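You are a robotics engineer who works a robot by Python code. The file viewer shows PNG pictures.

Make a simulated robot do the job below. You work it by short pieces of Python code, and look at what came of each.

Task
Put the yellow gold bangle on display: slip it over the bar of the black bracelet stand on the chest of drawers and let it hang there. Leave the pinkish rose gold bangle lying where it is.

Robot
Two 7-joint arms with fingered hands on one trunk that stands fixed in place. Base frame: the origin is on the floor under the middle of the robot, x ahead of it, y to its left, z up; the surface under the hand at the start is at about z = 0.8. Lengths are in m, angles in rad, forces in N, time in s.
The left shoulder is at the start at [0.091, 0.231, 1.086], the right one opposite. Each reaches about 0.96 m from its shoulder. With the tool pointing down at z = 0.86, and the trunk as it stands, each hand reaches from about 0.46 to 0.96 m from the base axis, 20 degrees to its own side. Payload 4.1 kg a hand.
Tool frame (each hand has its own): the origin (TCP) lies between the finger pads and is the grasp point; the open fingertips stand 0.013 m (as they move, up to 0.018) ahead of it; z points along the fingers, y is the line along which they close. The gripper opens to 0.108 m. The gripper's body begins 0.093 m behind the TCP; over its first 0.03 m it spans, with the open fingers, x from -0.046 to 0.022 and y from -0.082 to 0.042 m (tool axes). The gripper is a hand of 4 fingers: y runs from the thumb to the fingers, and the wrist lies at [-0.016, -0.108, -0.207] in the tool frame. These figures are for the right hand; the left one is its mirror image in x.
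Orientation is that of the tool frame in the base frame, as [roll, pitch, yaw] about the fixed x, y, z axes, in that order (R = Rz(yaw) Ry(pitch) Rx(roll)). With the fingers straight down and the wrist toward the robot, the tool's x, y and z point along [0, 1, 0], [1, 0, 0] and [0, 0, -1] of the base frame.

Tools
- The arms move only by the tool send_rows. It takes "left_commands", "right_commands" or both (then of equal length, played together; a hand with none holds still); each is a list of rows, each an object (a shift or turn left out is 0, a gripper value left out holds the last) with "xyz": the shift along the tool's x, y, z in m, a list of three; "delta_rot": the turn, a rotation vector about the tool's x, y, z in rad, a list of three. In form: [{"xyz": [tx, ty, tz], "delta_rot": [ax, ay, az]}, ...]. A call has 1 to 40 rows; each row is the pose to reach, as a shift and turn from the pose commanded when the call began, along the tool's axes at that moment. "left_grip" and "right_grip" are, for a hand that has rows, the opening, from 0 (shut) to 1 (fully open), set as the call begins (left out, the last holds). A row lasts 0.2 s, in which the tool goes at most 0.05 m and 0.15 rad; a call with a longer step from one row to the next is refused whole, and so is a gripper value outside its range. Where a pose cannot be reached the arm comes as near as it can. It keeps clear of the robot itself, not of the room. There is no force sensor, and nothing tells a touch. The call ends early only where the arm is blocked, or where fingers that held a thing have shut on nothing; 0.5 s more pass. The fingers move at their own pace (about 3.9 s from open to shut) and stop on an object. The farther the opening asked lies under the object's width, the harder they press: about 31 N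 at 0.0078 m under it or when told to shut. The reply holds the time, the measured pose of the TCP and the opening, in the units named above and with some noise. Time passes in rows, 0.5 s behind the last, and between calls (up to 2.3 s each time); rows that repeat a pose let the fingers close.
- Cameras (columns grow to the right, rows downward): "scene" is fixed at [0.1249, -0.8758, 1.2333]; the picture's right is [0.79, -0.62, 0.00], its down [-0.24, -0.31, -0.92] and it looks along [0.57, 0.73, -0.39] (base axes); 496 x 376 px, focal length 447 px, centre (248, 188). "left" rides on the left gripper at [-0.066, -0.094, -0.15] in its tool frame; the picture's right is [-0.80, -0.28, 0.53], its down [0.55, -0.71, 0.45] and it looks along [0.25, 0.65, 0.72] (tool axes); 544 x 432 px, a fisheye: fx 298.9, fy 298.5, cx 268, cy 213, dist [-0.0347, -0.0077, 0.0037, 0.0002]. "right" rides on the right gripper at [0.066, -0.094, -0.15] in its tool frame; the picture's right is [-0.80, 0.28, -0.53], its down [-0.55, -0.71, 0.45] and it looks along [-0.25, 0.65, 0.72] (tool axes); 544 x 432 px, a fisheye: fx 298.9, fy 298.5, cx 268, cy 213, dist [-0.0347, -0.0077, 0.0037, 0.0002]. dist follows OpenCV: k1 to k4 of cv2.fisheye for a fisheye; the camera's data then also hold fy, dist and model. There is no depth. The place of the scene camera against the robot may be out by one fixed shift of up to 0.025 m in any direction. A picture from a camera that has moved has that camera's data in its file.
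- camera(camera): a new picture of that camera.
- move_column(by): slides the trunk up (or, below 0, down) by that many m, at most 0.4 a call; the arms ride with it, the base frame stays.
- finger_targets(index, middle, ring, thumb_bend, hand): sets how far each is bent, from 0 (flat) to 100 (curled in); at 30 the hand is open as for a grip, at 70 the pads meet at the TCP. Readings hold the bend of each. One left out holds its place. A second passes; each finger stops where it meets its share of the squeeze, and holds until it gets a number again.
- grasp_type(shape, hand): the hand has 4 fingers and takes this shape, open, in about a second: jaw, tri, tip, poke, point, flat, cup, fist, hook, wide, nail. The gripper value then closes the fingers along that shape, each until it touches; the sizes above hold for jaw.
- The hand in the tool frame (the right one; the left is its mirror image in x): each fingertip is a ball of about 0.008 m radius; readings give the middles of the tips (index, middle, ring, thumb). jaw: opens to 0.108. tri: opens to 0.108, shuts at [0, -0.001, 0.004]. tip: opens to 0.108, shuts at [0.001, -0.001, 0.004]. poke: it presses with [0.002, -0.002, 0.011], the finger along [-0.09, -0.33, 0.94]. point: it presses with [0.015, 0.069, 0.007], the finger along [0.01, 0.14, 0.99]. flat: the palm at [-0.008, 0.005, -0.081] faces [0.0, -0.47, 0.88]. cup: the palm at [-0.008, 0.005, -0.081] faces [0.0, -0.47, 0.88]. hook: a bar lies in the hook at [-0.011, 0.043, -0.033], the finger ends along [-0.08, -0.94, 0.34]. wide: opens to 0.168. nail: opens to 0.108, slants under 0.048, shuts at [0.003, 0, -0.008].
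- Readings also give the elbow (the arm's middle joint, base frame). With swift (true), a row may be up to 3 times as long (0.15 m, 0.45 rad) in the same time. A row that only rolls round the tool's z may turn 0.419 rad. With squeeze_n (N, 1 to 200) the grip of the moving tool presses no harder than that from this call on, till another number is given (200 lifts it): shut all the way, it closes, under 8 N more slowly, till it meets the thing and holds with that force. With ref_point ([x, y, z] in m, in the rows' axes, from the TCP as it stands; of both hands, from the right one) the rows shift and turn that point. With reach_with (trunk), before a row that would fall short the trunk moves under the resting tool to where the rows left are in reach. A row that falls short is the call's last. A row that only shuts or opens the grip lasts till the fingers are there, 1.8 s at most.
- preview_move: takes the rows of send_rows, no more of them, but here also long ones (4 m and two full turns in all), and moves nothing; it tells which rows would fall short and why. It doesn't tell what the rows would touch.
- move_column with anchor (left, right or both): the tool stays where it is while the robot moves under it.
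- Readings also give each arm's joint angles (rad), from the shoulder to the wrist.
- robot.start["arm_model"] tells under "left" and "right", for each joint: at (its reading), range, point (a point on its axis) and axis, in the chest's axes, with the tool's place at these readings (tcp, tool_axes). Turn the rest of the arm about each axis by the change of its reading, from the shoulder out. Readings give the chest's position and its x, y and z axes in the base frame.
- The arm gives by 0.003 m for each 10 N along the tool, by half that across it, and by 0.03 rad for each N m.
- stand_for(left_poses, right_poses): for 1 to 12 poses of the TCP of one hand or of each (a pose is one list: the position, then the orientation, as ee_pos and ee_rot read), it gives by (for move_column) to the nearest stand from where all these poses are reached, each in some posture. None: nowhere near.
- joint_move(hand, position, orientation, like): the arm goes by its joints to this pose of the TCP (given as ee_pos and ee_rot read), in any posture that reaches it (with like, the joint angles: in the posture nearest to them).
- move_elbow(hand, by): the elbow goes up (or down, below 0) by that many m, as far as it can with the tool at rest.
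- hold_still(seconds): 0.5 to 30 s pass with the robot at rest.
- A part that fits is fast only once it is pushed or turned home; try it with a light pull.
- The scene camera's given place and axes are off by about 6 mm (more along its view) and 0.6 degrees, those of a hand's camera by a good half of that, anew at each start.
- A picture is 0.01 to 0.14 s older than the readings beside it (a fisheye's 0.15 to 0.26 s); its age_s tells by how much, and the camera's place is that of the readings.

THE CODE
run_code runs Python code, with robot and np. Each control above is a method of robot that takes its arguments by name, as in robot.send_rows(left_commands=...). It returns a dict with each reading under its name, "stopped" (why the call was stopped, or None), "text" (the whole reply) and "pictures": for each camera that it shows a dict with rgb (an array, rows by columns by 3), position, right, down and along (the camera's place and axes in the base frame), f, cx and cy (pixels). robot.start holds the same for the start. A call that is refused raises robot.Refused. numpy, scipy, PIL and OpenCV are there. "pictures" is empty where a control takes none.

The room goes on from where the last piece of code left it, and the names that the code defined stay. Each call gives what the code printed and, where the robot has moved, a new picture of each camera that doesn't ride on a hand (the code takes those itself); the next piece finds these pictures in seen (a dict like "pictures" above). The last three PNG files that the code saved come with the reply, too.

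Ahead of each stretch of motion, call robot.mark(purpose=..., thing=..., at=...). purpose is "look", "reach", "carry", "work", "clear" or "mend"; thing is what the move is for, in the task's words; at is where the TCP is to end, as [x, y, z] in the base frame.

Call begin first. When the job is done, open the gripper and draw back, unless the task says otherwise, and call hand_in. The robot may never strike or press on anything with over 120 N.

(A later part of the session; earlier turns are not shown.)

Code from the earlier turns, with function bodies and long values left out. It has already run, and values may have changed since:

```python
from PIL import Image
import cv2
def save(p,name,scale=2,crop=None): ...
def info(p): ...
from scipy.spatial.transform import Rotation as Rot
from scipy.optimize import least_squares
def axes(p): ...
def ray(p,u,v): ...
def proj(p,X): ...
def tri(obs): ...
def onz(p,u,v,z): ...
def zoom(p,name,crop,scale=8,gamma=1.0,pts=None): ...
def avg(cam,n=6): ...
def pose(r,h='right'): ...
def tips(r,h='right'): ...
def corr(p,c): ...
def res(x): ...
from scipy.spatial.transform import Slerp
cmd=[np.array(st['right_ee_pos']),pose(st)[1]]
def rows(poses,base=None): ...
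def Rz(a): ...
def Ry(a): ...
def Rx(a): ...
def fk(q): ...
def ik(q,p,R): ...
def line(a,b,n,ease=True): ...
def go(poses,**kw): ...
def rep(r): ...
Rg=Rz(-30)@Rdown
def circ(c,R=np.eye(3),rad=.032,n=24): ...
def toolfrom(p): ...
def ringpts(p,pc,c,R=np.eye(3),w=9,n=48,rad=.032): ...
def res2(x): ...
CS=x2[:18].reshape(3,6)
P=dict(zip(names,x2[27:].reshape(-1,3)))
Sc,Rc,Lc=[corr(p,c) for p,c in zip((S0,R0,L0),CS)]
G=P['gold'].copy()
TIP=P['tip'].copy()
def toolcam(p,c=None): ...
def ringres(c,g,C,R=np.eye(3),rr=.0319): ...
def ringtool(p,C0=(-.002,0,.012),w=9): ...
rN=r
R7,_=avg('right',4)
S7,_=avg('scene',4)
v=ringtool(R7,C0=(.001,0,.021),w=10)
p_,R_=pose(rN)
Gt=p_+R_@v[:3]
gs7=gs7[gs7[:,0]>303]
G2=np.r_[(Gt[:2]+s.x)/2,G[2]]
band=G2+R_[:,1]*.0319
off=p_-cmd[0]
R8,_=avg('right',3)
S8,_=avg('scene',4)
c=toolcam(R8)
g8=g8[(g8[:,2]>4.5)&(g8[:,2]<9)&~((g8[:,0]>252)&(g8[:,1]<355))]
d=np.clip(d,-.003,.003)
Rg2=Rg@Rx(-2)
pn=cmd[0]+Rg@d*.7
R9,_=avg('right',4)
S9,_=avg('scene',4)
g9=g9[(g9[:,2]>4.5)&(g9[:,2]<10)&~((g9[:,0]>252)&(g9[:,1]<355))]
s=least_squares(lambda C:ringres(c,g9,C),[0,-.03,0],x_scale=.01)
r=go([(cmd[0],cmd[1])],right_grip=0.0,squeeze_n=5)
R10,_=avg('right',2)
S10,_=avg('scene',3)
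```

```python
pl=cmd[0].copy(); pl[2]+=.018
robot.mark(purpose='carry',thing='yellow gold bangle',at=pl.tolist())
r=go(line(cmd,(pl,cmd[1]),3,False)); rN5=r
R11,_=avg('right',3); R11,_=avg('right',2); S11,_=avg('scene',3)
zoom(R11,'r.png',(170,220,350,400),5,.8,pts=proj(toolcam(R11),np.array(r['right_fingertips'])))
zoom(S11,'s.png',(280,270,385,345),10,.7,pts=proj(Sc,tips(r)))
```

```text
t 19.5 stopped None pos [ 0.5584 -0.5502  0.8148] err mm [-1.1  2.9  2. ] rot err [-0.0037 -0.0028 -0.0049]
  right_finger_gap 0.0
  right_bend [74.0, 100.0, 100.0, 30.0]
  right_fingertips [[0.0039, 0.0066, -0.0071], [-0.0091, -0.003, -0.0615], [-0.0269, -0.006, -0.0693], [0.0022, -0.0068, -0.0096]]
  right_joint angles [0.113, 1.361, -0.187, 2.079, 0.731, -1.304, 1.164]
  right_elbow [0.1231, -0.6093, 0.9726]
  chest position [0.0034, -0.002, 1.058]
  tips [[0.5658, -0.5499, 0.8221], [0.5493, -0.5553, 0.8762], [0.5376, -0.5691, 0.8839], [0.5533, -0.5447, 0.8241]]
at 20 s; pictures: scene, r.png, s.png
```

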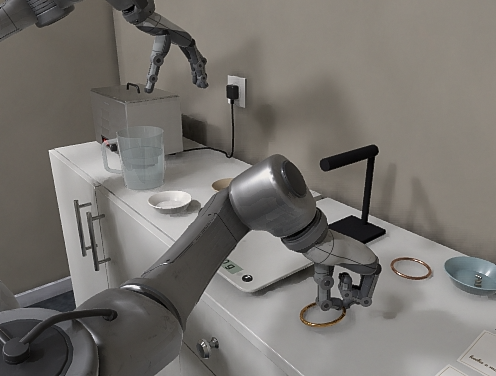

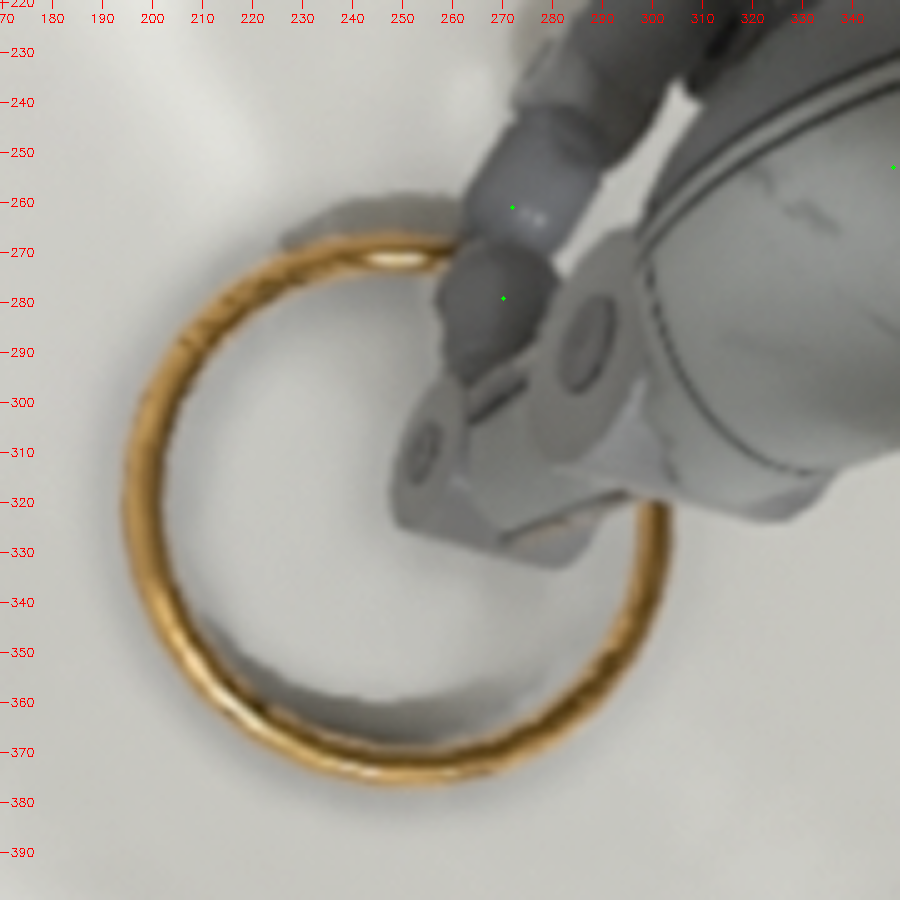

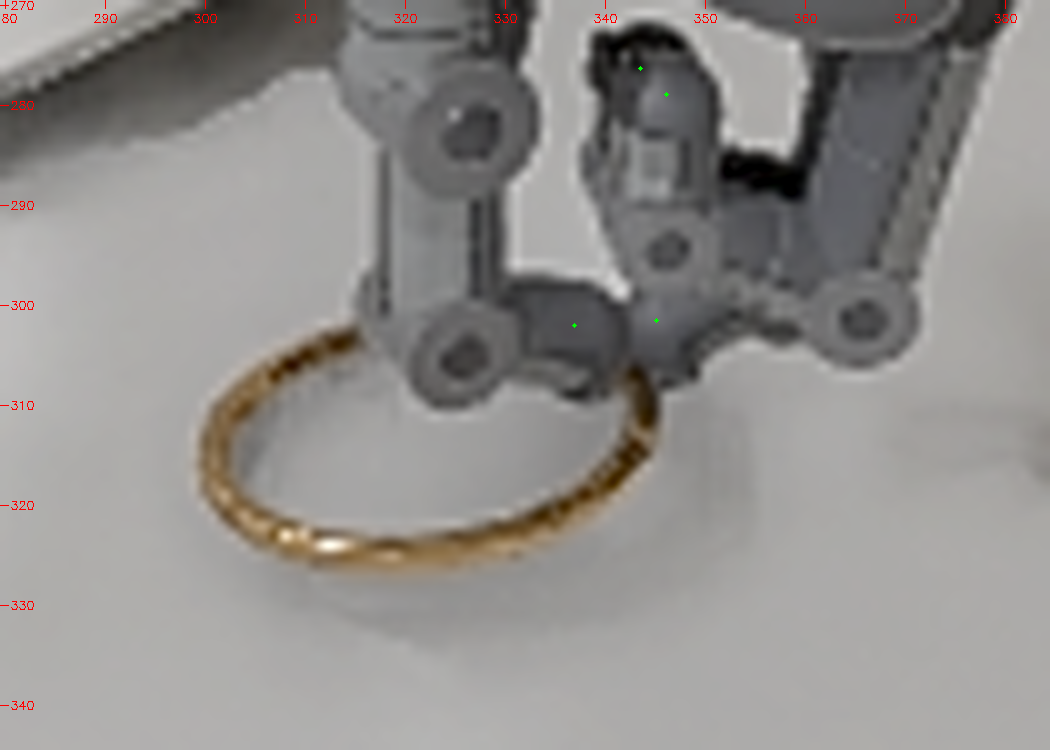

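```python
z0=cmd[0][2]; ps=[]
for dz in (.008,.016,.024,.032,.039,.044,.048,.052,.058):
    ps.append((cmd[0]+[0,0,dz],cmd[1]))
robot.mark(purpose='carry',thing='yellow gold bangle',at=ps[-1][0].tolist())
r=go(ps); rN6=r
R12,_=avg('right',3); R12,_=avg('right',1); S12,_=avg('scene',1)
zoom(R12,'r.png',(150,210,350,400),5,.8,pts=proj(toolcam(R12),np.array(r['right_fingertips'])))
zoom(S12,'s.png',(280,240,385,345),8,.7,pts=proj(Sc,tips(r)))
```

```text
t 21.7 stopped None pos [ 0.5614 -0.5521  0.873 ] err mm [1.9 1.  2.2] rot err [-0.0037 -0.0028 -0.0049]
  right_finger_gap 0.0
  right_bend [74.0, 100.0, 100.0, 30.0]
  right_fingertips [[0.0039, 0.0066, -0.0071], [-0.0091, -0.003, -0.0615], [-0.0269, -0.006, -0.0693], [0.0022, -0.0068, -0.0096]]
  right_joint angles [0.161, 1.45, -0.122, 2.101, 0.866, -1.358, 1.152]
  right_elbow [0.1293, -0.6163, 1.0168]
  chest position [0.0034, -0.0019, 1.0576]
  tips [[0.5688, -0.5518, 0.8803], [0.5523, -0.5572, 0.9344], [0.5406, -0.571, 0.9421], [0.5563, -0.5466, 0.8823]]
at 22 s; pictures: scene, r.png, s.png
```

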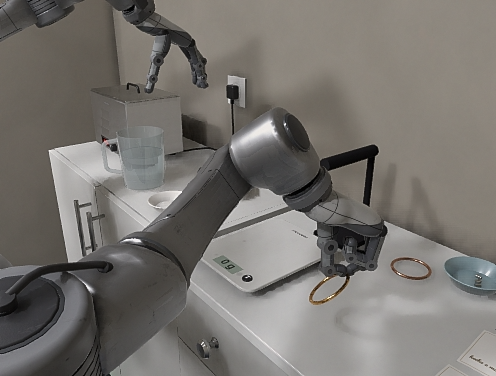

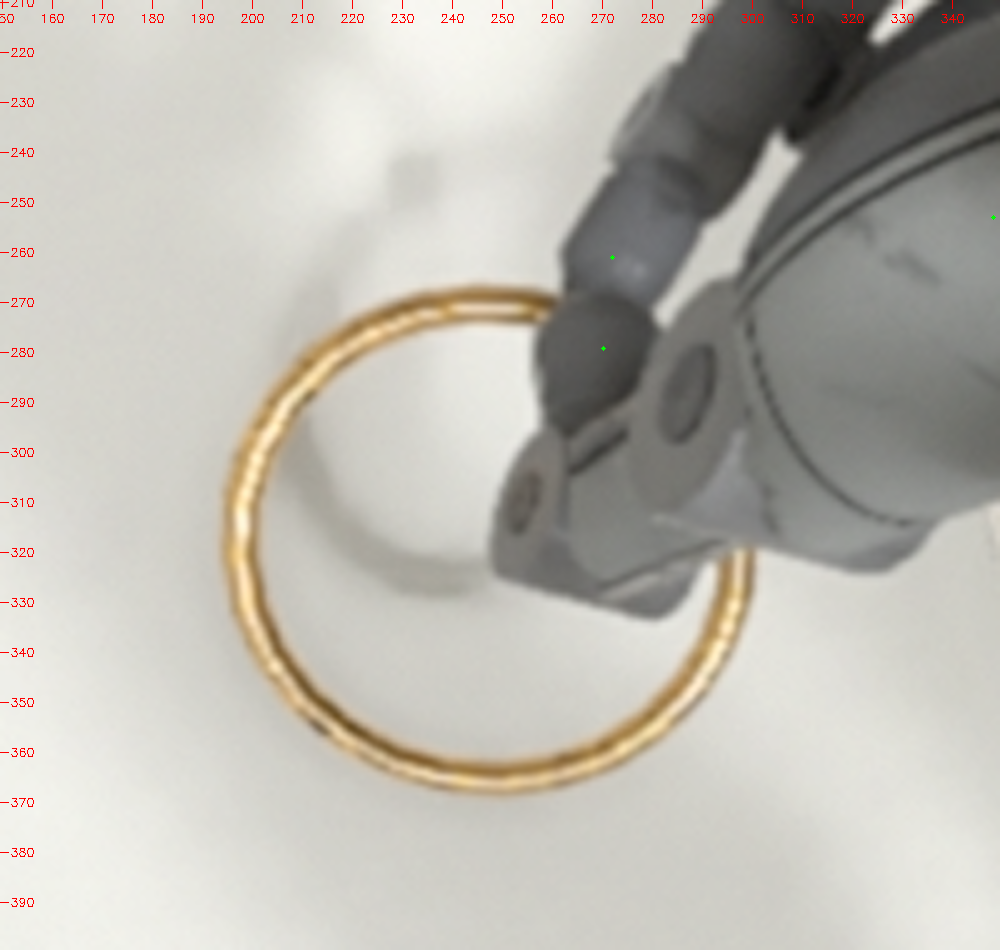

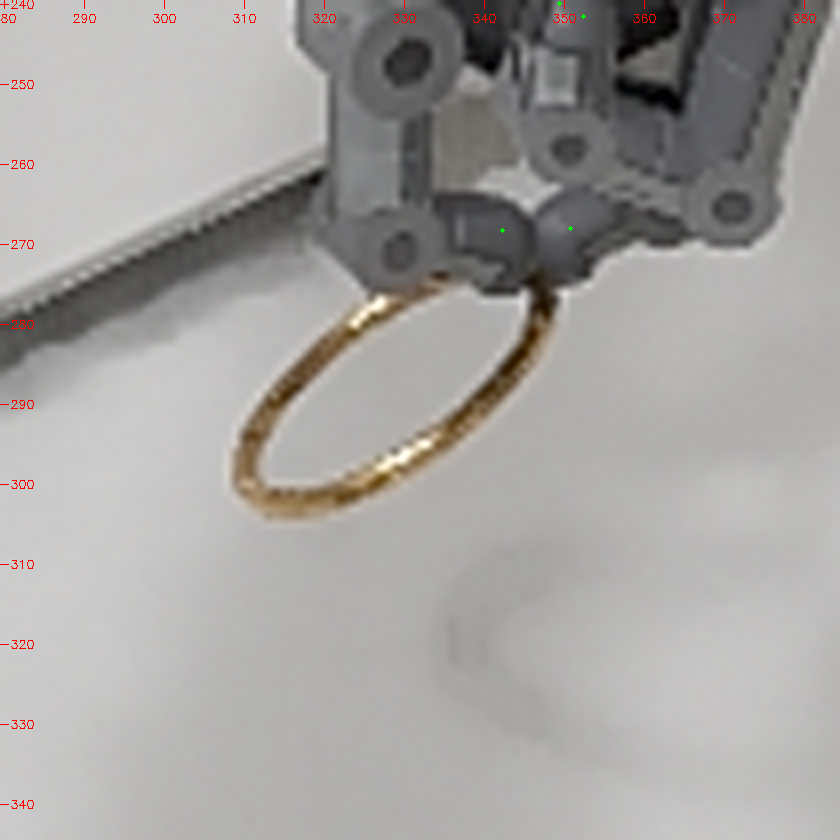

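```python
R13,_=avg('right',1); S13,_=avg('scene',1)
def ringfit(Rp,Sp,r,v0,show=True):
    c=toolcam(Rp); p_,R_=pose(r); v=np.array(v0,float)
    RR=lambda v:Rot.from_rotvec([v[3],v[4],0]).as_matrix()
    for it in range(2):
        g=ringpts(Rp,c,v[:3],RR(v),w=10); g=g[(g[:,2]>3.5)&(g[:,2]<10)&~((g[:,0]>253)&(g[:,1]<326))]
        h=np.zeros((0,3))
        if Sp is not None:
            h=ringpts(Sp,Sc,p_+R_@v[:3],R_@RR(v),w=5)
            h=h[(h[:,2]>2)&(h[:,2]<6)] if len(h) else np.zeros((0,3))
        f=lambda v:np.r_[ringres(c,g,v[:3],RR(v)),(ringres(Sc,h,p_+R_@v[:3]+v[5:8],R_@RR(v)) if len(h) else []),v[5:8]/.002]
        s=least_squares(f,np.r_[v[:5],0,0,0],x_scale=.01,loss='soft_l1',f_scale=.5); v=s.x
    n=RR(v)[:,2]
    if show: print('tool C',v[:3],'n',n,'droop',np.degrees(np.arctan2(n[1],n[2])).round(1),'| base C',p_+R_@v[:3],'n',R_@n,'scene off',v[5:8],len(g),len(h),s.fun.std().round(2))
    return v[:5],n
vr,nr=ringfit(R12,S12,rN6,[.003,-.026,.016,-.6,0]); vr,nr=ringfit(R13,S13,rN6,vr)
p_,R_=pose(rN6)
def sc_on_x(u,v,xt):
    o,d=ray(Sc,u,v); o=R_.T@(o-p_); d=R_.T@d; return o+d*(xt-o[0])/d[0]
def rc_on_x(u,v,xt):
    o,d=ray(toolcam(R12),u,v); return o+d*(xt-o[0])/d[0]
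print('IP',sc_on_x(329.5,271,-.011),rc_on_x(254.3,310,.011)); print('MCP',sc_on_x(330.5,247,-.014),rc_on_x(287.5,288,.014))
```

```text
tool C [-0.0038 -0.0265  0.016 ] n [-0.2876  0.5129  0.8088] droop 32.4 | base C [ 0.537  -0.5426  0.856 ] n [ 0.3284 -0.5214 -0.7876] scene off [-0.0011  0.001  -0.0002] 36 37 0.18
tool C [-0.0038 -0.0265  0.016 ] n [-0.2887  0.5129  0.8085] droop 32.4 | base C [ 0.537  -0.5426  0.856 ] n [ 0.3278 -0.5223 -0.7872] scene off [-0.001   0.001  -0.0002] 36 37 0.18
IP [-0.011  -0.0305 -0.0168] [ 0.011  -0.0351 -0.0225]
MCP [-0.014  -0.0313 -0.0569] [ 0.014  -0.0328 -0.0537]
at 22 s; pictures: none, as the robot has not moved
```

```python
RRv=lambda v:Rot.from_rotvec([v[3],v[4],0]).as_matrix()
ringT=circ(vr[:3],RRv(vr),.0319,360); Pn=ringT[np.linalg.norm(ringT-[.003,0,-.001],axis=1).argmin()]; dT=(vr[:3]-Pn)/.0319; print('pinch',Pn,dT)
BARY=(P['tip'][1]+P['barend'][1])/2; BARZ=.969
def bardist(X):
    rad=np.hypot(X[:,1]-BARY,X[:,2]-BARZ)-.011; ax=np.maximum(TIP[0]-X[:,0],0)
    return np.where(ax>0,np.hypot(ax,np.maximum(rad,0)),rad)
HAND=np.array([[.002,-.0068,-.0096,.0095],[.004,.0066,-.007,.0095],[.007,-.033,-.02,.009],[-.007,-.031,-.017,.009],[0,-.02,-.013,.008],[0,-.032,-.055,.016],[-.005,-.04,-.1,.025],[.005,.025,-.016,.01],[.008,.045,-.035,.011],[-.01,.03,-.03,.011],[-.028,.03,-.035,.011],[-.028,0,-.045,.01]])
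def clear(p,R,ring=None):
    return (bardist(p+HAND[:,:3]@R.T)-HAND[:,3]).min().round(4),(bardist(p+(ringT if ring is None else ring)@R.T)-.0025).min().round(4)
for tilt in (20,25,30):
    a=np.radians(tilt); nW=np.array([np.cos(a),0,-np.sin(a)]); dW=np.array([-np.sin(a),0,-np.cos(a)])
    Rp=Rot.align_vectors([nW,dW],[nr,dT])[0].as_matrix()
    print(tilt,Rp.T.round(2).tolist(),'wrist',Rp@[-.016,-.108,-.207])
    for h in (.036,.032,.028,.024,.02,.016): print('   ',h,clear(np.array([.745,BARY,BARZ+h])-Rp@Pn,Rp))
a=np.radians(26); Rp=Rot.align_vectors([[np.cos(a),0,-np.sin(a)],[-np.sin(a),0,-np.cos(a)]],[nr,dT])[0].as_matrix()
def bez(a,c1,c2,b,n):
    s=np.arange(1,n+1)/n; s=s*s*(3-2*s); sl=Slerp([0,1],Rot.from_matrix([a[1],b[1]]))
    return [((1-t)**3*a[0]+3*t*(1-t)**2*c1+3*t*t*(1-t)*c2+t**3*b[0],sl(t).as_matrix()) for t in s]
ppre=np.array([.664,BARY,BARZ+.032])-Rp@Pn-np.array([.001,.001,.002])
path=bez(cmd,cmd[0]+[0,0,.08],ppre+[-.07,-.01,0],(ppre,Rp),16)
for p,R in path: print(p,clear(p,R))
print(robot.preview_move(right_commands=rows(path+[(ppre+[.085,0,0],Rp)]))['text'])
q=np.array(rN6['right_joint angles'])
for pp_ in path: q=ik(q,*pp_)
print(q,fk(q)[2][[3,5]])
```

```text
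pinch [0.0025 0.0009 0.0009] [-0.1975 -0.8582  0.4739]
20 [[-0.2, 0.94, 0.28], [0.78, -0.02, 0.63], [0.6, 0.35, -0.72]] wrist [-0.2042 -0.0848  0.0767]
    0.036 (np.float64(0.0098), np.float64(0.0105))
    0.032 (np.float64(0.0064), np.float64(0.0145))
    0.028 (np.float64(0.0031), np.float64(0.0145))
    0.024 (np.float64(-0.0009), np.float64(0.0105))
    0.02 (np.float64(-0.0048), np.float64(0.0065))
    0.016 (np.float64(-0.0088), np.float64(0.0025))
25 [[-0.18, 0.94, 0.3], [0.83, -0.02, 0.56], [0.53, 0.35, -0.77]] wrist [-0.1967 -0.0848  0.0942]
    0.036 (np.float64(0.0124), np.float64(0.0083))
    0.032 (np.float64(0.0089), np.float64(0.0123))
    0.028 (np.float64(0.0055), np.float64(0.0145))
    0.024 (np.float64(0.0023), np.float64(0.0105))
    0.02 (np.float64(-0.0014), np.float64(0.0065))
    0.016 (np.float64(-0.0054), np.float64(0.0025))
30 [[-0.15, 0.94, 0.32], [0.87, -0.02, 0.49], [0.46, 0.35, -0.81]] wrist [-0.1878 -0.0848  0.111 ]
    0.036 (np.float64(0.0151), np.float64(0.0058))
    0.032 (np.float64(0.0115), np.float64(0.0098))
    0.028 (np.float64(0.008), np.float64(0.0138))
    0.024 (np.float64(0.0047), np.float64(0.0105))
    0.02 (np.float64(0.0016), np.float64(0.0065))
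    0.016 (np.float64(-0.0019), np.float64(0.0025))
[ 0.5595 -0.553   0.8735] (np.float64(0.1827), np.float64(0.2013))
[ 0.5596 -0.5523  0.8809] (np.float64(0.1795), np.float64(0.197))
[ 0.5603 -0.5495  0.8921] (np.float64(0.1737), np.float64(0.1894))
[ 0.5619 -0.5432  0.9059] (np.float64(0.1646), np.float64(0.1784))
[ 0.5648 -0.5325  0.9211] (np.float64(0.1522), np.float64(0.1639))
[ 0.5694 -0.5173  0.9365] (np.float64(0.1368), np.float64(0.1462))
[ 0.576  -0.4982  0.9513] (np.float64(0.1196), np.float64(0.1266))
[ 0.5846 -0.477   0.9646] (np.float64(0.1025), np.float64(0.1066))
[ 0.595  -0.4554  0.9758] (np.float64(0.0837), np.float64(0.0882))
[ 0.6068 -0.4357  0.9846] (np.float64(0.0677), np.float64(0.0724))
[ 0.6195 -0.4193  0.991 ] (np.float64(0.0554), np.float64(0.059))
[ 0.6322 -0.4072  0.995 ] (np.float64(0.0452), np.float64(0.0473))
[ 0.6438 -0.3995  0.9972] (np.float64(0.0359), np.float64(0.0376))
[ 0.6534 -0.3954  0.9982] (np.float64(0.0293), np.float64(0.0301))
[ 0.6599 -0.3938  0.9984] (np.float64(0.0255), np.float64(0.0254))
[ 0.6623 -0.3934  0.9985] (np.float64(0.0243), np.float64(0.0237))
every row is in reach
right fingertips at the last pose, as now bent (base frame): [[0.748, -0.391, 1.012], [0.713, -0.422, 1.045], [0.71, -0.441, 1.043], [0.736, -0.393, 1.004]]
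[ 0.3207  1.2238 -0.0584  2.1026  0.8857 -0.7744  0.8386] [[ 0.1797 -0.5911  0.9471]
 [ 0.467  -0.4783  1.0959]]
at 22 s; pictures: scene
```

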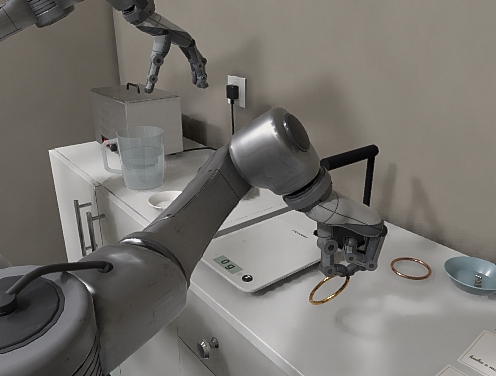

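```python
robot.mark(purpose='carry',thing='yellow gold bangle',at=ppre.tolist())
r=go(path); rP=r
R14,_=avg('right',2);R14,_=avg('right',2); S14,_=avg('scene',2); L14,_=avg('left',2)
vr2,nr2=ringfit(R14,S14,r,vr)
tipc=circ(TIP,np.array([[0,1,0],[0,0,1],[1,0,0.]]).T,.011,12)
zoom(R14,'r.png',(150,190,350,400),5,.8,pts=proj(corr(R14,CS[1]),tipc))
zoom(S14,'s.png',(265,105,390,210),8,.7)
zoom(L14,'l.png',(410,0,544,140),7,.7)
```

```text
t 25.4 stopped None pos [ 0.6605 -0.3927  1.002 ] err mm [-1.8  0.7  3.5] rot err [ 0.003  -0.0015  0.0004]
  right_finger_gap 0.0
  right_bend [74.0, 100.0, 100.0, 29.0]
  right_fingertips [[0.0029, 0.007, -0.0075], [-0.0091, -0.003, -0.0615], [-0.0271, -0.0055, -0.0689], [0.0021, -0.0079, -0.0095]]
  right_joint angles [0.318, 1.223, -0.042, 2.128, 0.88, -0.799, 0.85]
  right_elbow [0.1779, -0.5921, 0.9487]
  chest position [0.0037, -0.0018, 1.0576]
  tips [[0.662, -0.3927, 1.0126], [0.6278, -0.4225, 1.0457], [0.6249, -0.4419, 1.0447], [0.6486, -0.3939, 1.0058]]
tool C [-0.0041 -0.025   0.0188] n [-0.3052  0.6114  0.7301] droop 39.9 | base C [ 0.6499 -0.3894  0.9725] n [ 0.9425 -0.0458 -0.3311] scene off [-0.0004  0.0013  0.0005] 36 34 0.22
at 25 s; pictures: scene, r.png, s.png, l.png
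```

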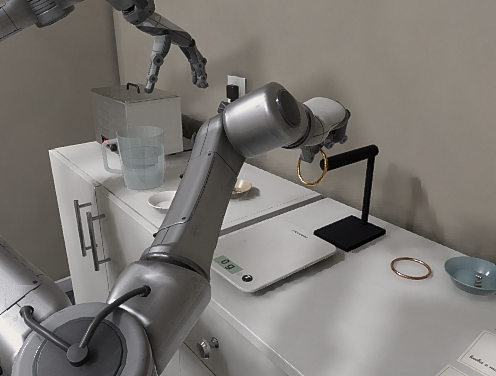

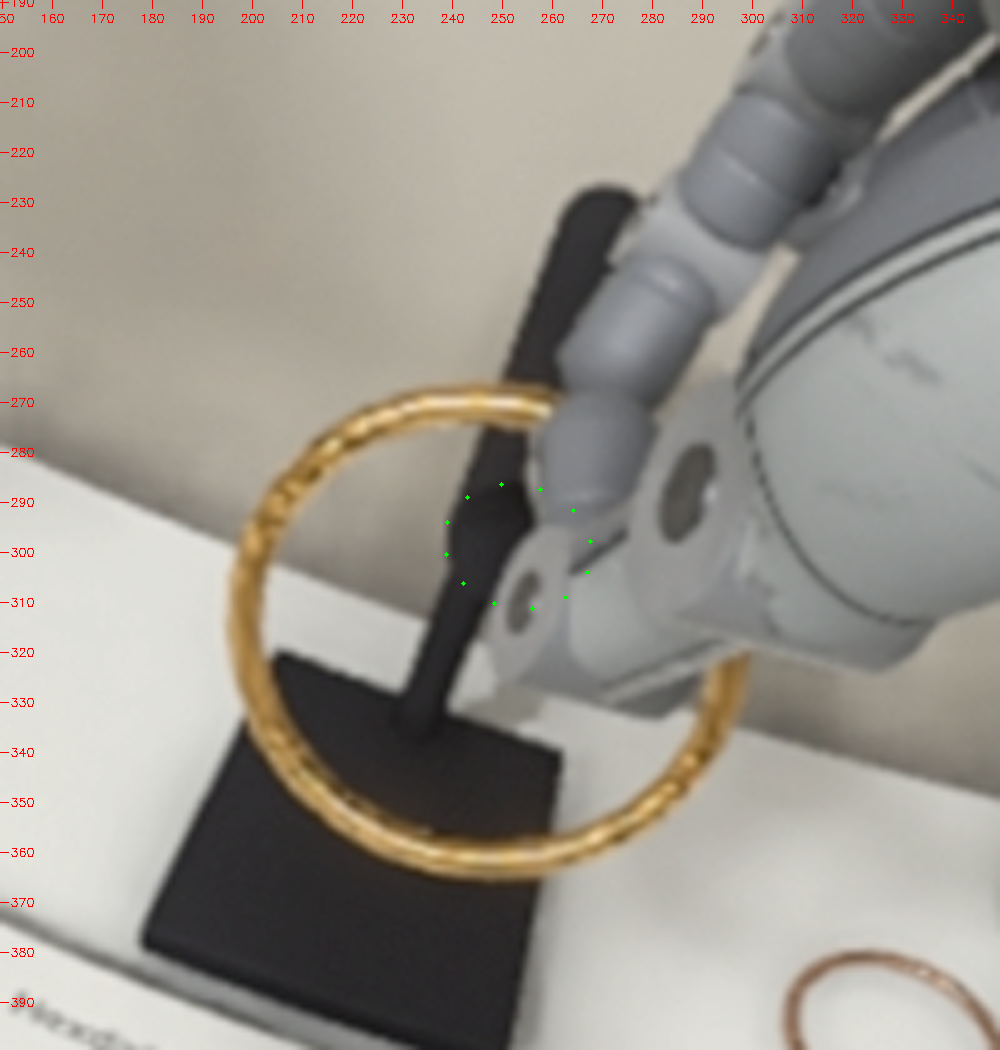

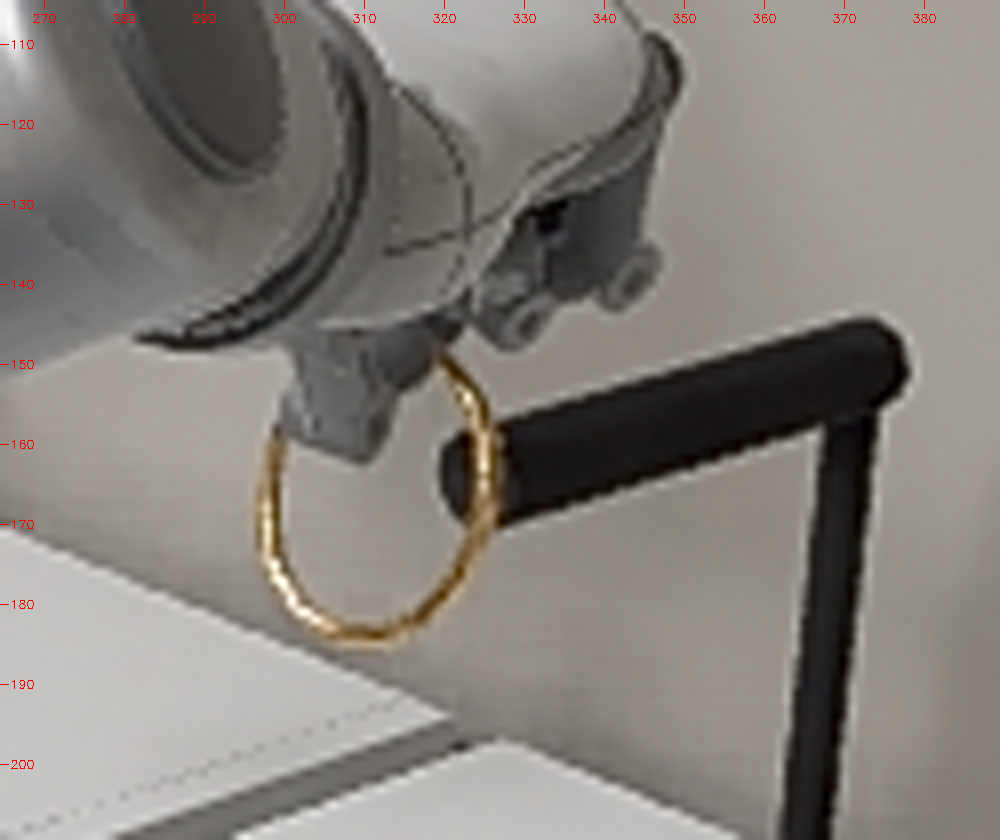

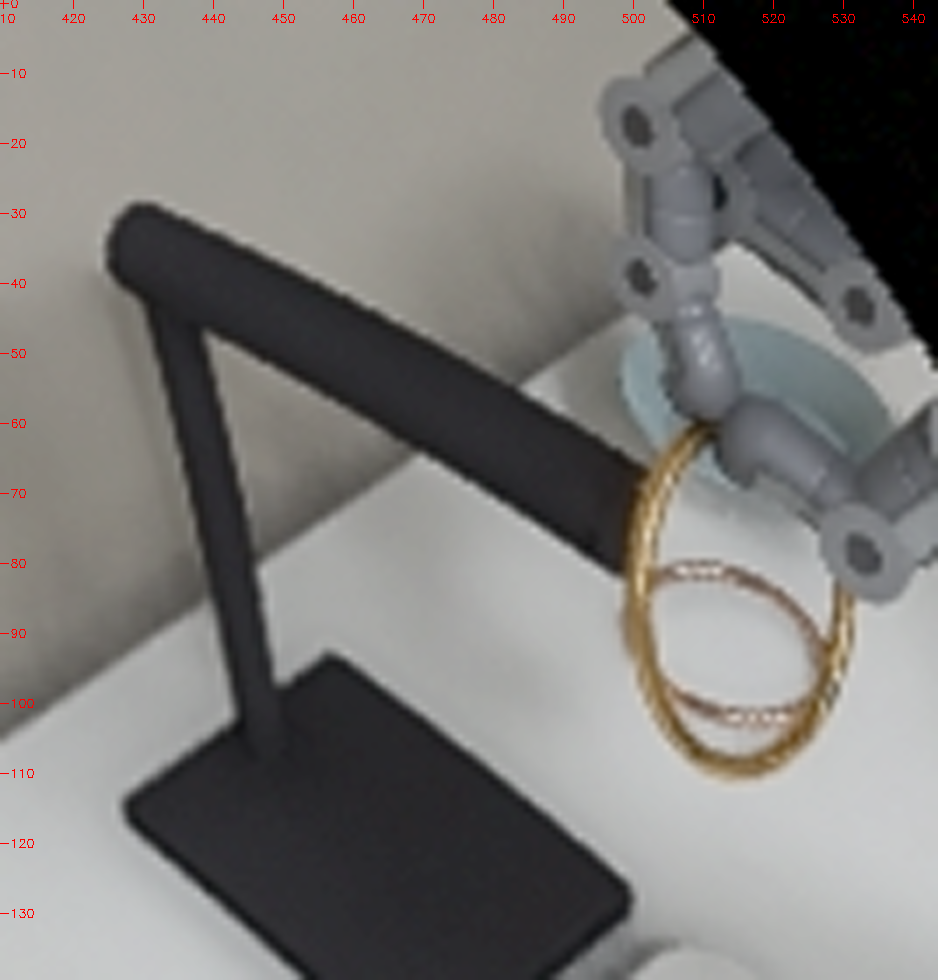

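```python
ringT=circ(vr2[:3],RRv(vr2),.0319,360); Pn=ringT[np.linalg.norm(ringT-[.003,0,-.001],axis=1).argmin()]
off=pose(rP)[0]-cmd[0]
Rq=Ry(7)@Rp
pq=np.array([.757,BARY,BARZ+.0225])-Rq@Pn-off
path=bez(cmd,cmd[0]+[.05,0,-.004],pq+[-.012,0,.008],(pq,Rq),9)
cl=np.array([clear(p+off,R) for p,R in path]); print(cl.T)
assert cl.min()>.002
robot.mark(purpose='carry',thing='yellow gold bangle',at=pq.tolist())
r=go(path); rQ=r
R15,_=avg('right',2);R15,_=avg('right',2); S15,_=avg('scene',2); L15,_=avg('left',2)
vr3,nr3=ringfit(R15,S15,r,vr2); print(clear(*pose(r),circ(vr3[:3],RRv(vr3),.0319,360)))
zoom(R15,'r.png',(150,210,350,420),5,.8,pts=proj(corr(R15,CS[1]),tipc))
zoom(S15,'s.png',(295,105,400,200),10,.7)
zoom(L15,'l.png',(410,0,530,120),8,.7)
```

```text
[[0.0255 0.0193 0.0141 0.0093 0.0088 0.0078 0.0065 0.0053 0.0048]
 [0.0245 0.0189 0.0165 0.0154 0.0154 0.0137 0.0116 0.0098 0.009 ]]
t 27.7 stopped None pos [ 0.7588 -0.3926  0.9902] err mm [0.1 0.3 2.8] rot err [-0.0024 -0.0035  0.0007]
  right_finger_gap 0.0
  right_bend [74.0, 100.0, 100.0, 29.0]
  right_fingertips [[0.0029, 0.007, -0.0075], [-0.0091, -0.003, -0.0615], [-0.0271, -0.0055, -0.0689], [0.0021, -0.0079, -0.0095]]
  right_joint angles [0.679, 1.136, -0.304, 1.791, 1.007, -0.869, 0.703]
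  right_elbow [0.2725, -0.5556, 0.9671]
  chest position [0.0047, -0.0013, 1.0584]
  tips [[0.7615, -0.3926, 1.0005], [0.7313, -0.4223, 1.0375], [0.7283, -0.4417, 1.0368], [0.7474, -0.3937, 0.9953]]
tool C [-0.0039 -0.0251  0.0177] n [-0.2895  0.5777  0.7632] droop 37.1 | base C [ 0.7443 -0.3895  0.963 ] n [ 0.8788 -0.0218 -0.4767] scene off [-0.0006  0.0005 -0.0004] 29 28 0.24
(np.float64(0.0043), np.float64(0.0086))
at 28 s; pictures: scene, r.png, s.png, l.png
```

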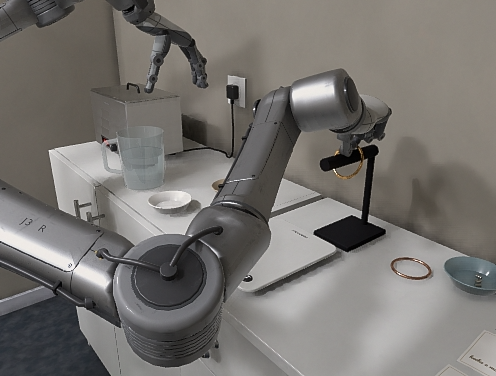

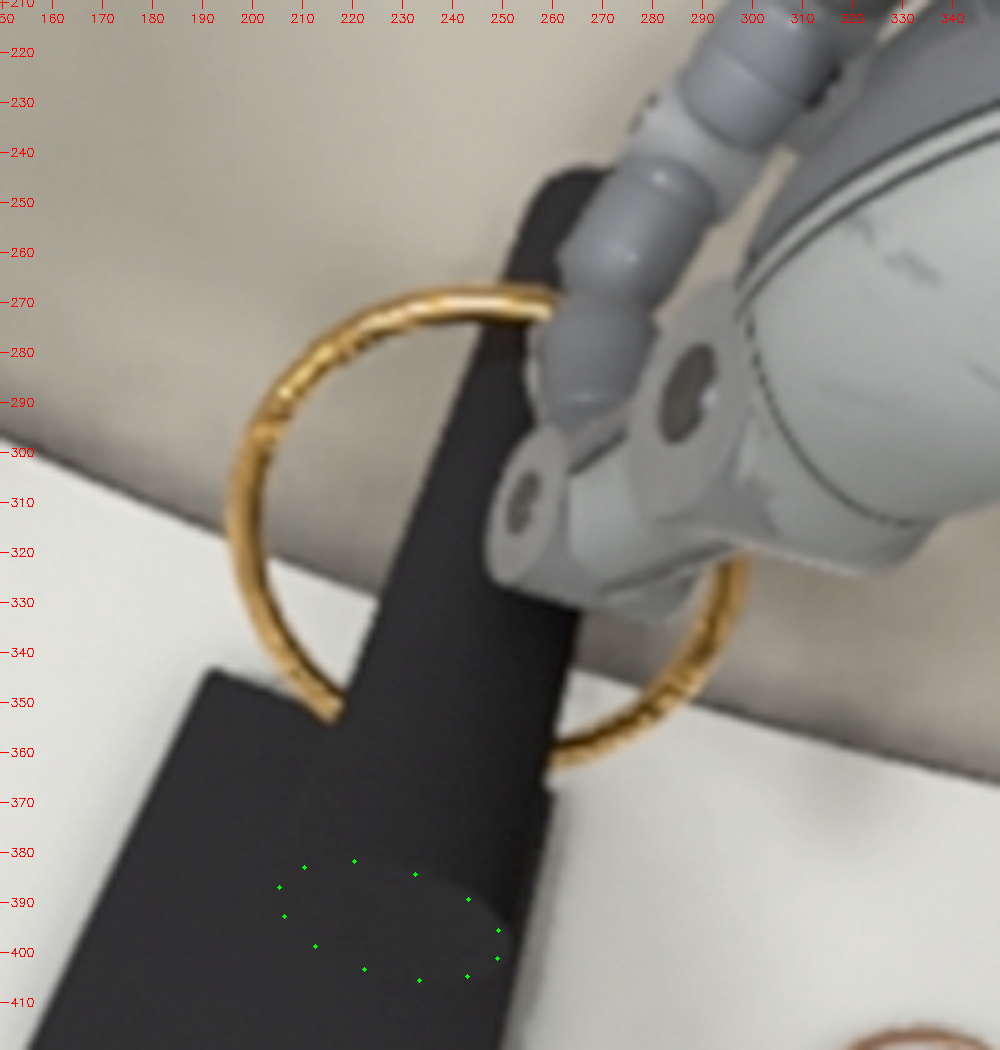

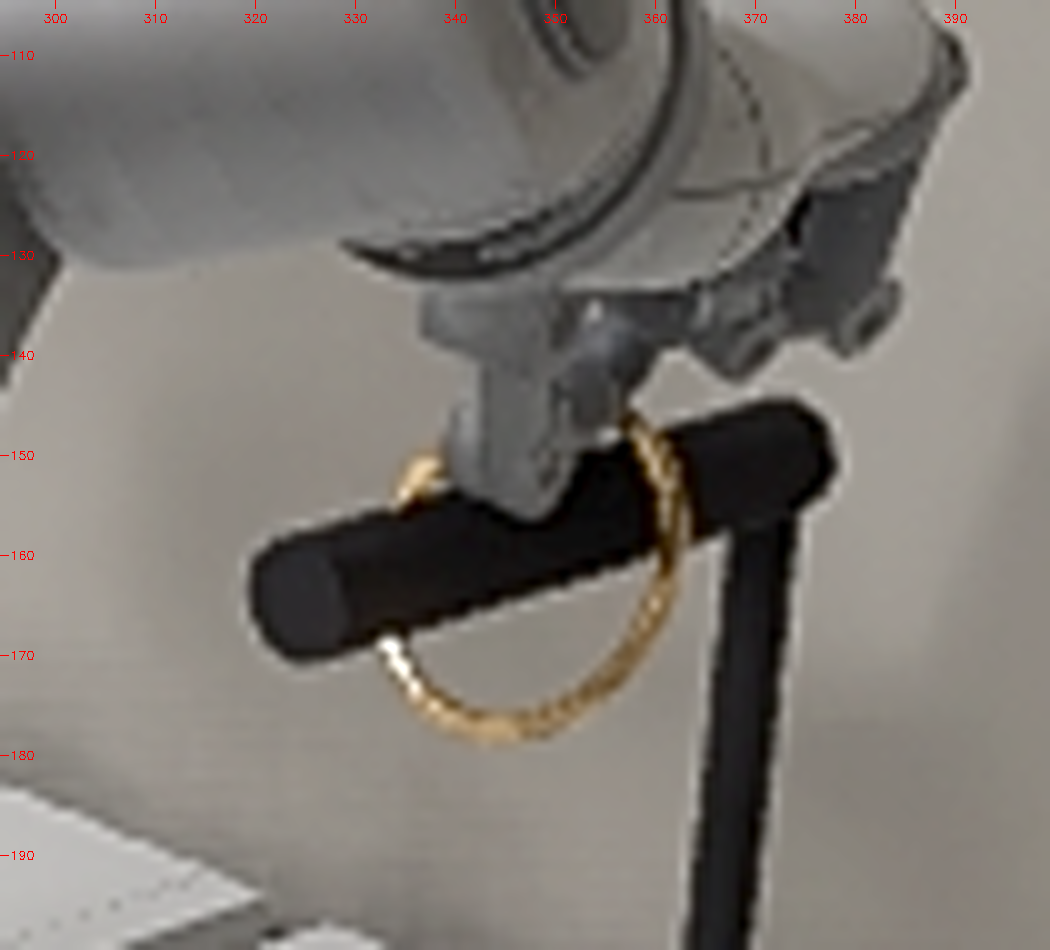

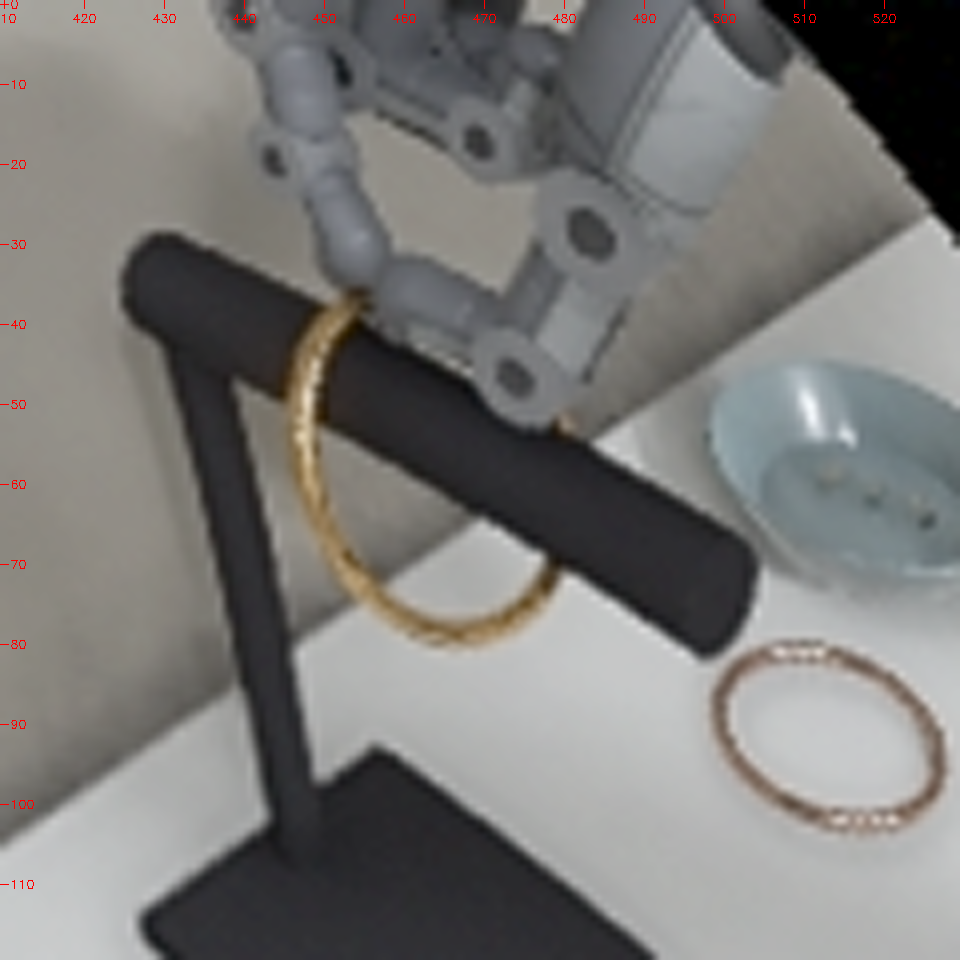

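```python
robot.mark(purpose='clear',thing='yellow gold bangle',at=cmd[0].tolist())
r=go([(cmd[0],cmd[1])],right_grip=0.13)
R16,_=avg('right',2);R16,_=avg('right',1); S16,_=avg('scene',1); L16,_=avg('left',1)
zoom(R16,'r.png',(150,210,350,420),4,.8)
zoom(S16,'s.png',(295,105,400,200),8,.7)
zoom(L16,'l.png',(410,0,530,120),7,.7)
```

```text
t 29.4 stopped None pos [ 0.7584 -0.3913  0.9933] err mm [-0.3  1.6  5.9] rot err [-0.0011 -0.0022  0.0004]
  right_finger_gap 0.0169
  right_bend [72.0, 94.0, 95.0, 31.0]
  right_fingertips [[0.002, 0.0149, -0.0083], [-0.0107, -0.0059, -0.0524], [-0.0263, -0.008, -0.0596], [0.0018, -0.0165, -0.0094]]
  right_joint angles [0.686, 1.138, -0.304, 1.789, 1.012, -0.874, 0.703]
  right_elbow [0.2715, -0.5595, 0.9701]
  chest position [0.0043, -0.0009, 1.0584]
  tips [[0.768, -0.3927, 1.0075], [0.7325, -0.4194, 1.0312], [0.7296, -0.4364, 1.0313], [0.7394, -0.3925, 0.9945]]
at 30 s; pictures: scene, r.png, s.png, l.png
```

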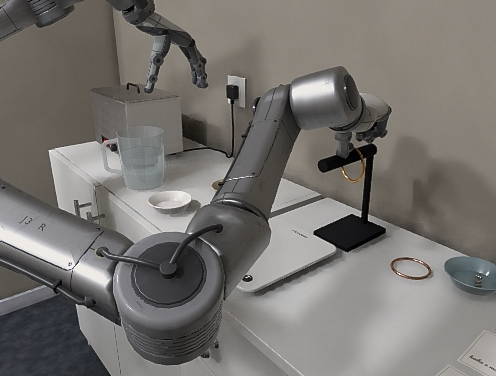

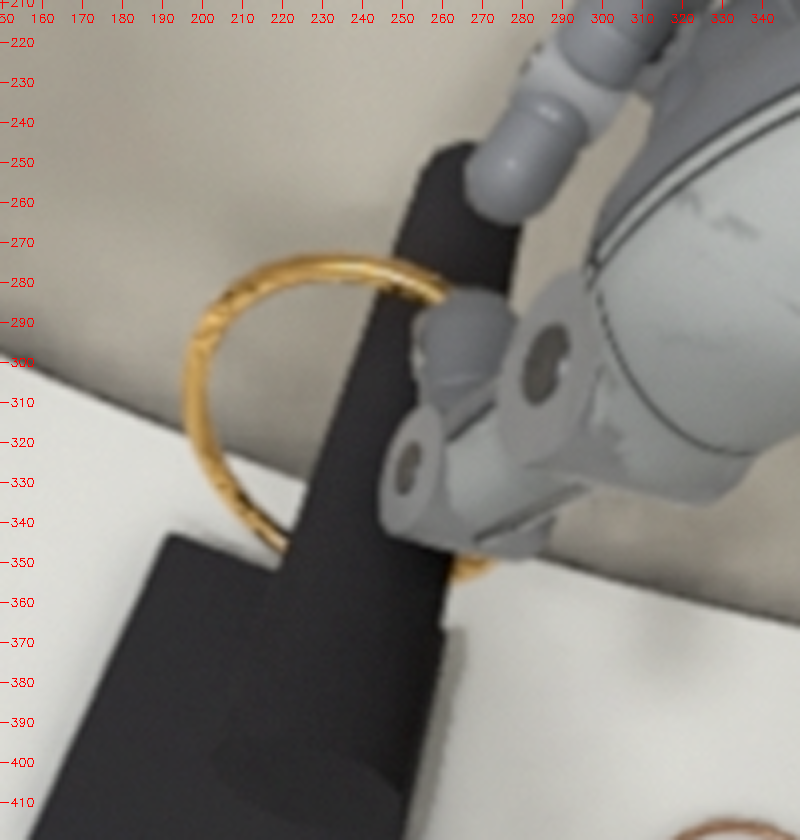

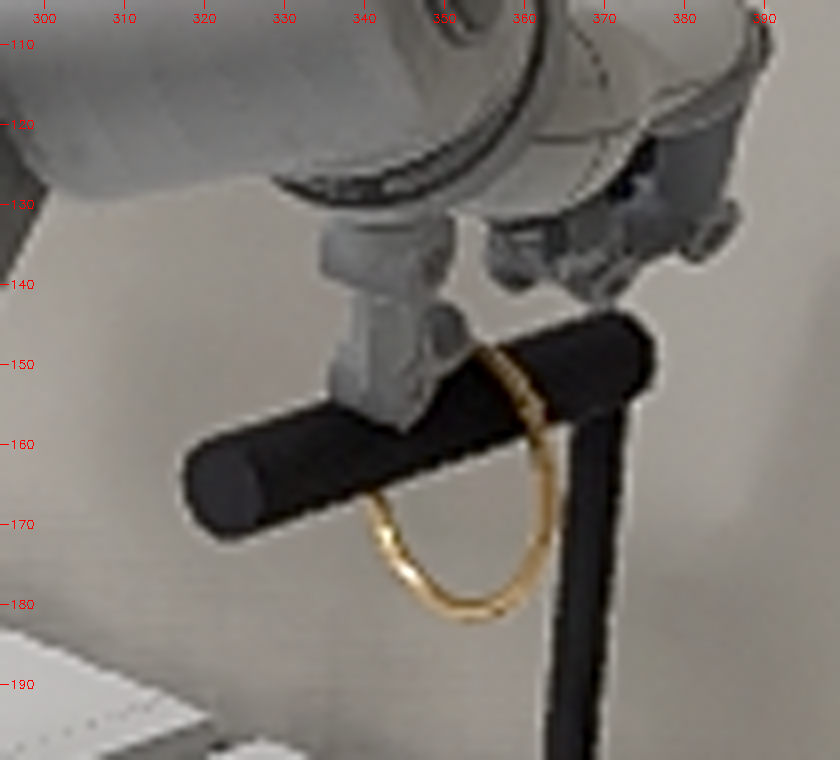

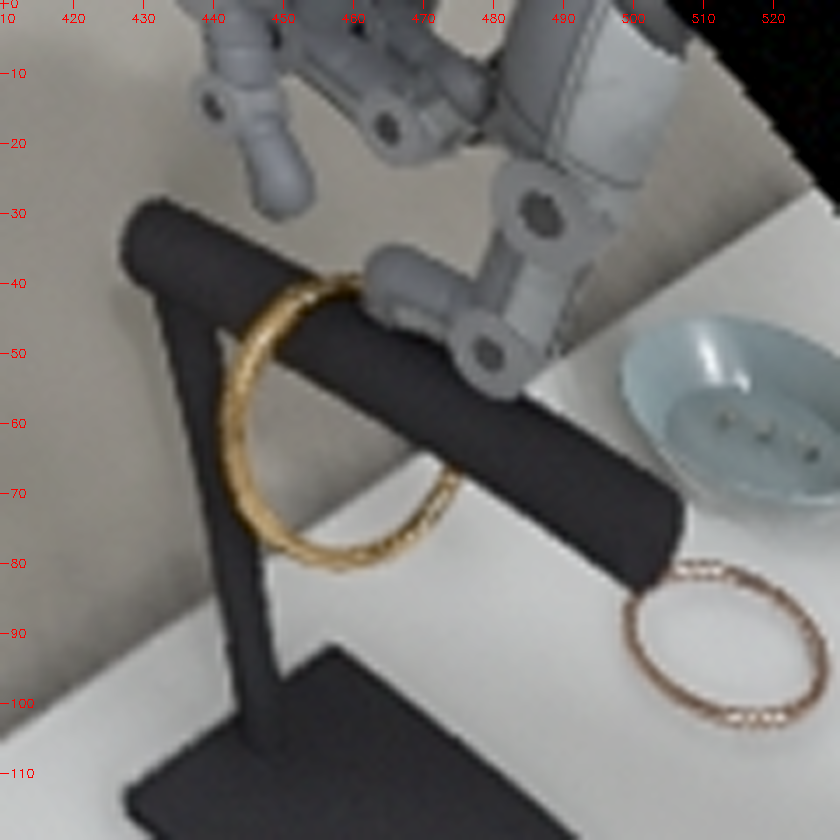

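```python
ps=[(cmd[0]+np.array(d),cmd[1]) for d in ([0,0,.003],[0,0,.007],[-.003,0,.013],[-.009,0,.024],[-.018,0,.038])]
robot.mark(purpose='clear',thing='yellow gold bangle',at=ps[-1][0].tolist())
r=go(ps)
S17,_=avg('scene',1); L17,_=avg('left',1)
zoom(S17,'s.png',(295,105,400,260),6,.7)
zoom(L17,'l.png',(410,0,530,160),6,.7)
```

```text
t 31.1 stopped None pos [ 0.7385 -0.3902  1.0278] err mm [-2.2  2.7  2.4] rot err [-0.005  -0.0053  0.0019]
  right_finger_gap 0.0151
  right_bend [72.0, 93.0, 95.0, 30.0]
  right_fingertips [[0.002, 0.0149, -0.0083], [-0.01, -0.0043, -0.0509], [-0.0263, -0.008, -0.0596], [-0.0001, -0.0157, -0.0091]]
  right_joint angles [0.696, 1.192, -0.267, 1.85, 1.049, -0.925, 0.74]
  right_elbow [0.2665, -0.5701, 0.989]
  chest position [0.0044, -0.0013, 1.0584]
  tips [[0.7481, -0.3916, 1.042], [0.7143, -0.417, 1.0653], [0.7094, -0.4352, 1.0657], [0.7206, -0.393, 1.0284]]
at 31 s; pictures: scene, s.png, l.png
```

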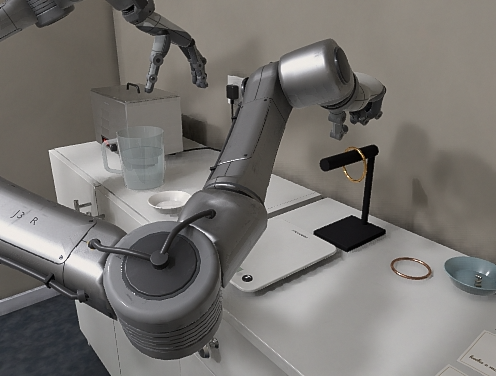

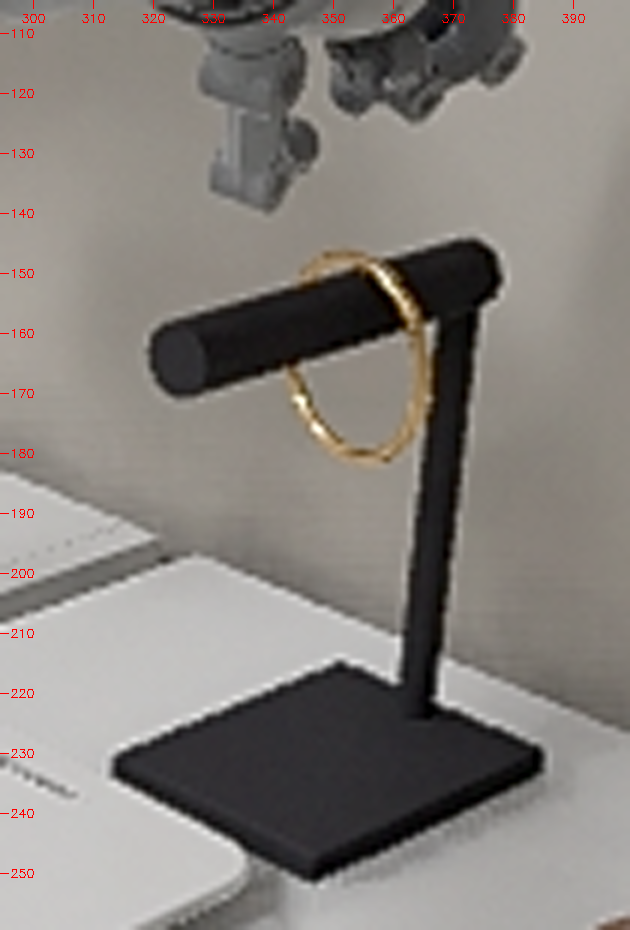

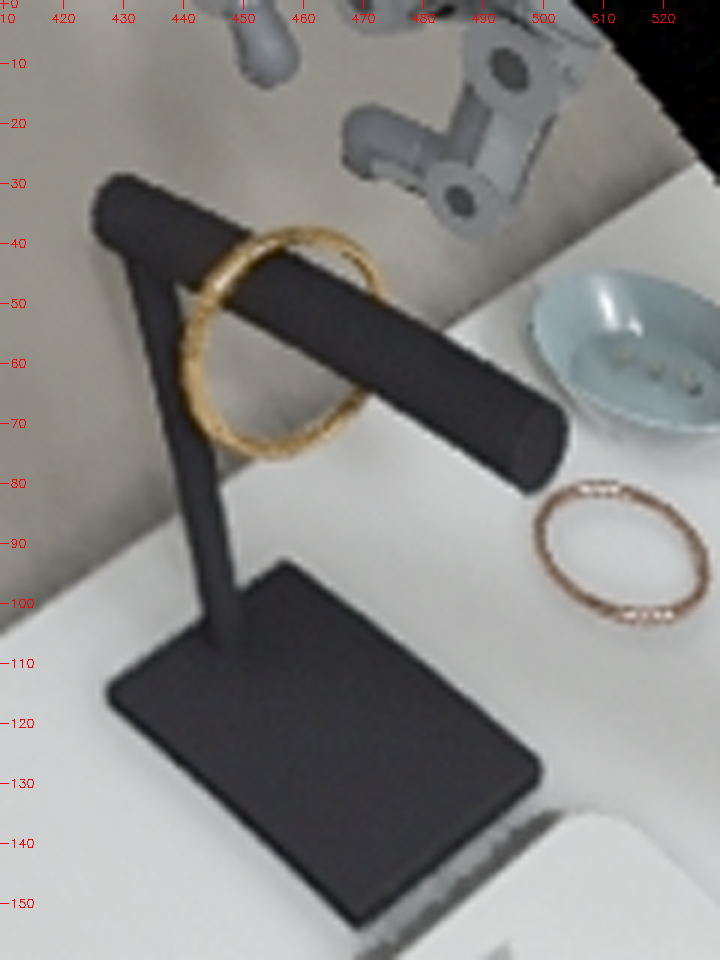

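```python
pe=np.array([.60,-.43,1.09])
robot.mark(purpose='clear',thing='yellow gold bangle',at=pe.tolist())
r=go(line(cmd,(pe,cmd[1]),10),right_grip=1.0,squeeze_n=200)
def strip(n=6):
    ims=[]
    for i in range(n):
        s=robot.camera(camera='scene')['pictures']['scene']['rgb']; l=robot.camera(camera='left')['pictures']['left']['rgb']
        ims.append(np.vstack([s[135:195,325:385],l[25:90,428:488]]))
    Image.fromarray(cv2.resize(np.hstack(ims),None,fx=4,fy=4,interpolation=cv2.INTER_CUBIC)).save('strip.png')
strip()
```

```text
t 33.3 stopped None pos [ 0.5987 -0.4272  1.0932] err mm [-1.3  2.8  3.2] rot err [-0.0064 -0.0017  0.0017]
  right_finger_gap 0.1058
  right_bend [30.0, 93.0, 95.0, 30.0]
  right_fingertips [[0.0003, 0.0615, 0.0025], [-0.01, -0.0043, -0.0509], [-0.0263, -0.008, -0.0596], [-0.007, -0.0608, 0.0021]]
  right_joint angles [0.229, 1.473, 0.26, 2.143, 1.311, -0.941, 0.801]
  right_elbow [0.1388, -0.6169, 1.04]
  chest position [0.0045, -0.0021, 1.0586]
  tips [[0.6548, -0.4277, 1.1186], [0.5745, -0.4541, 1.1306], [0.5696, -0.4723, 1.131], [0.5461, -0.4314, 1.0621]]
at 33 s; pictures: scene, strip.png
```

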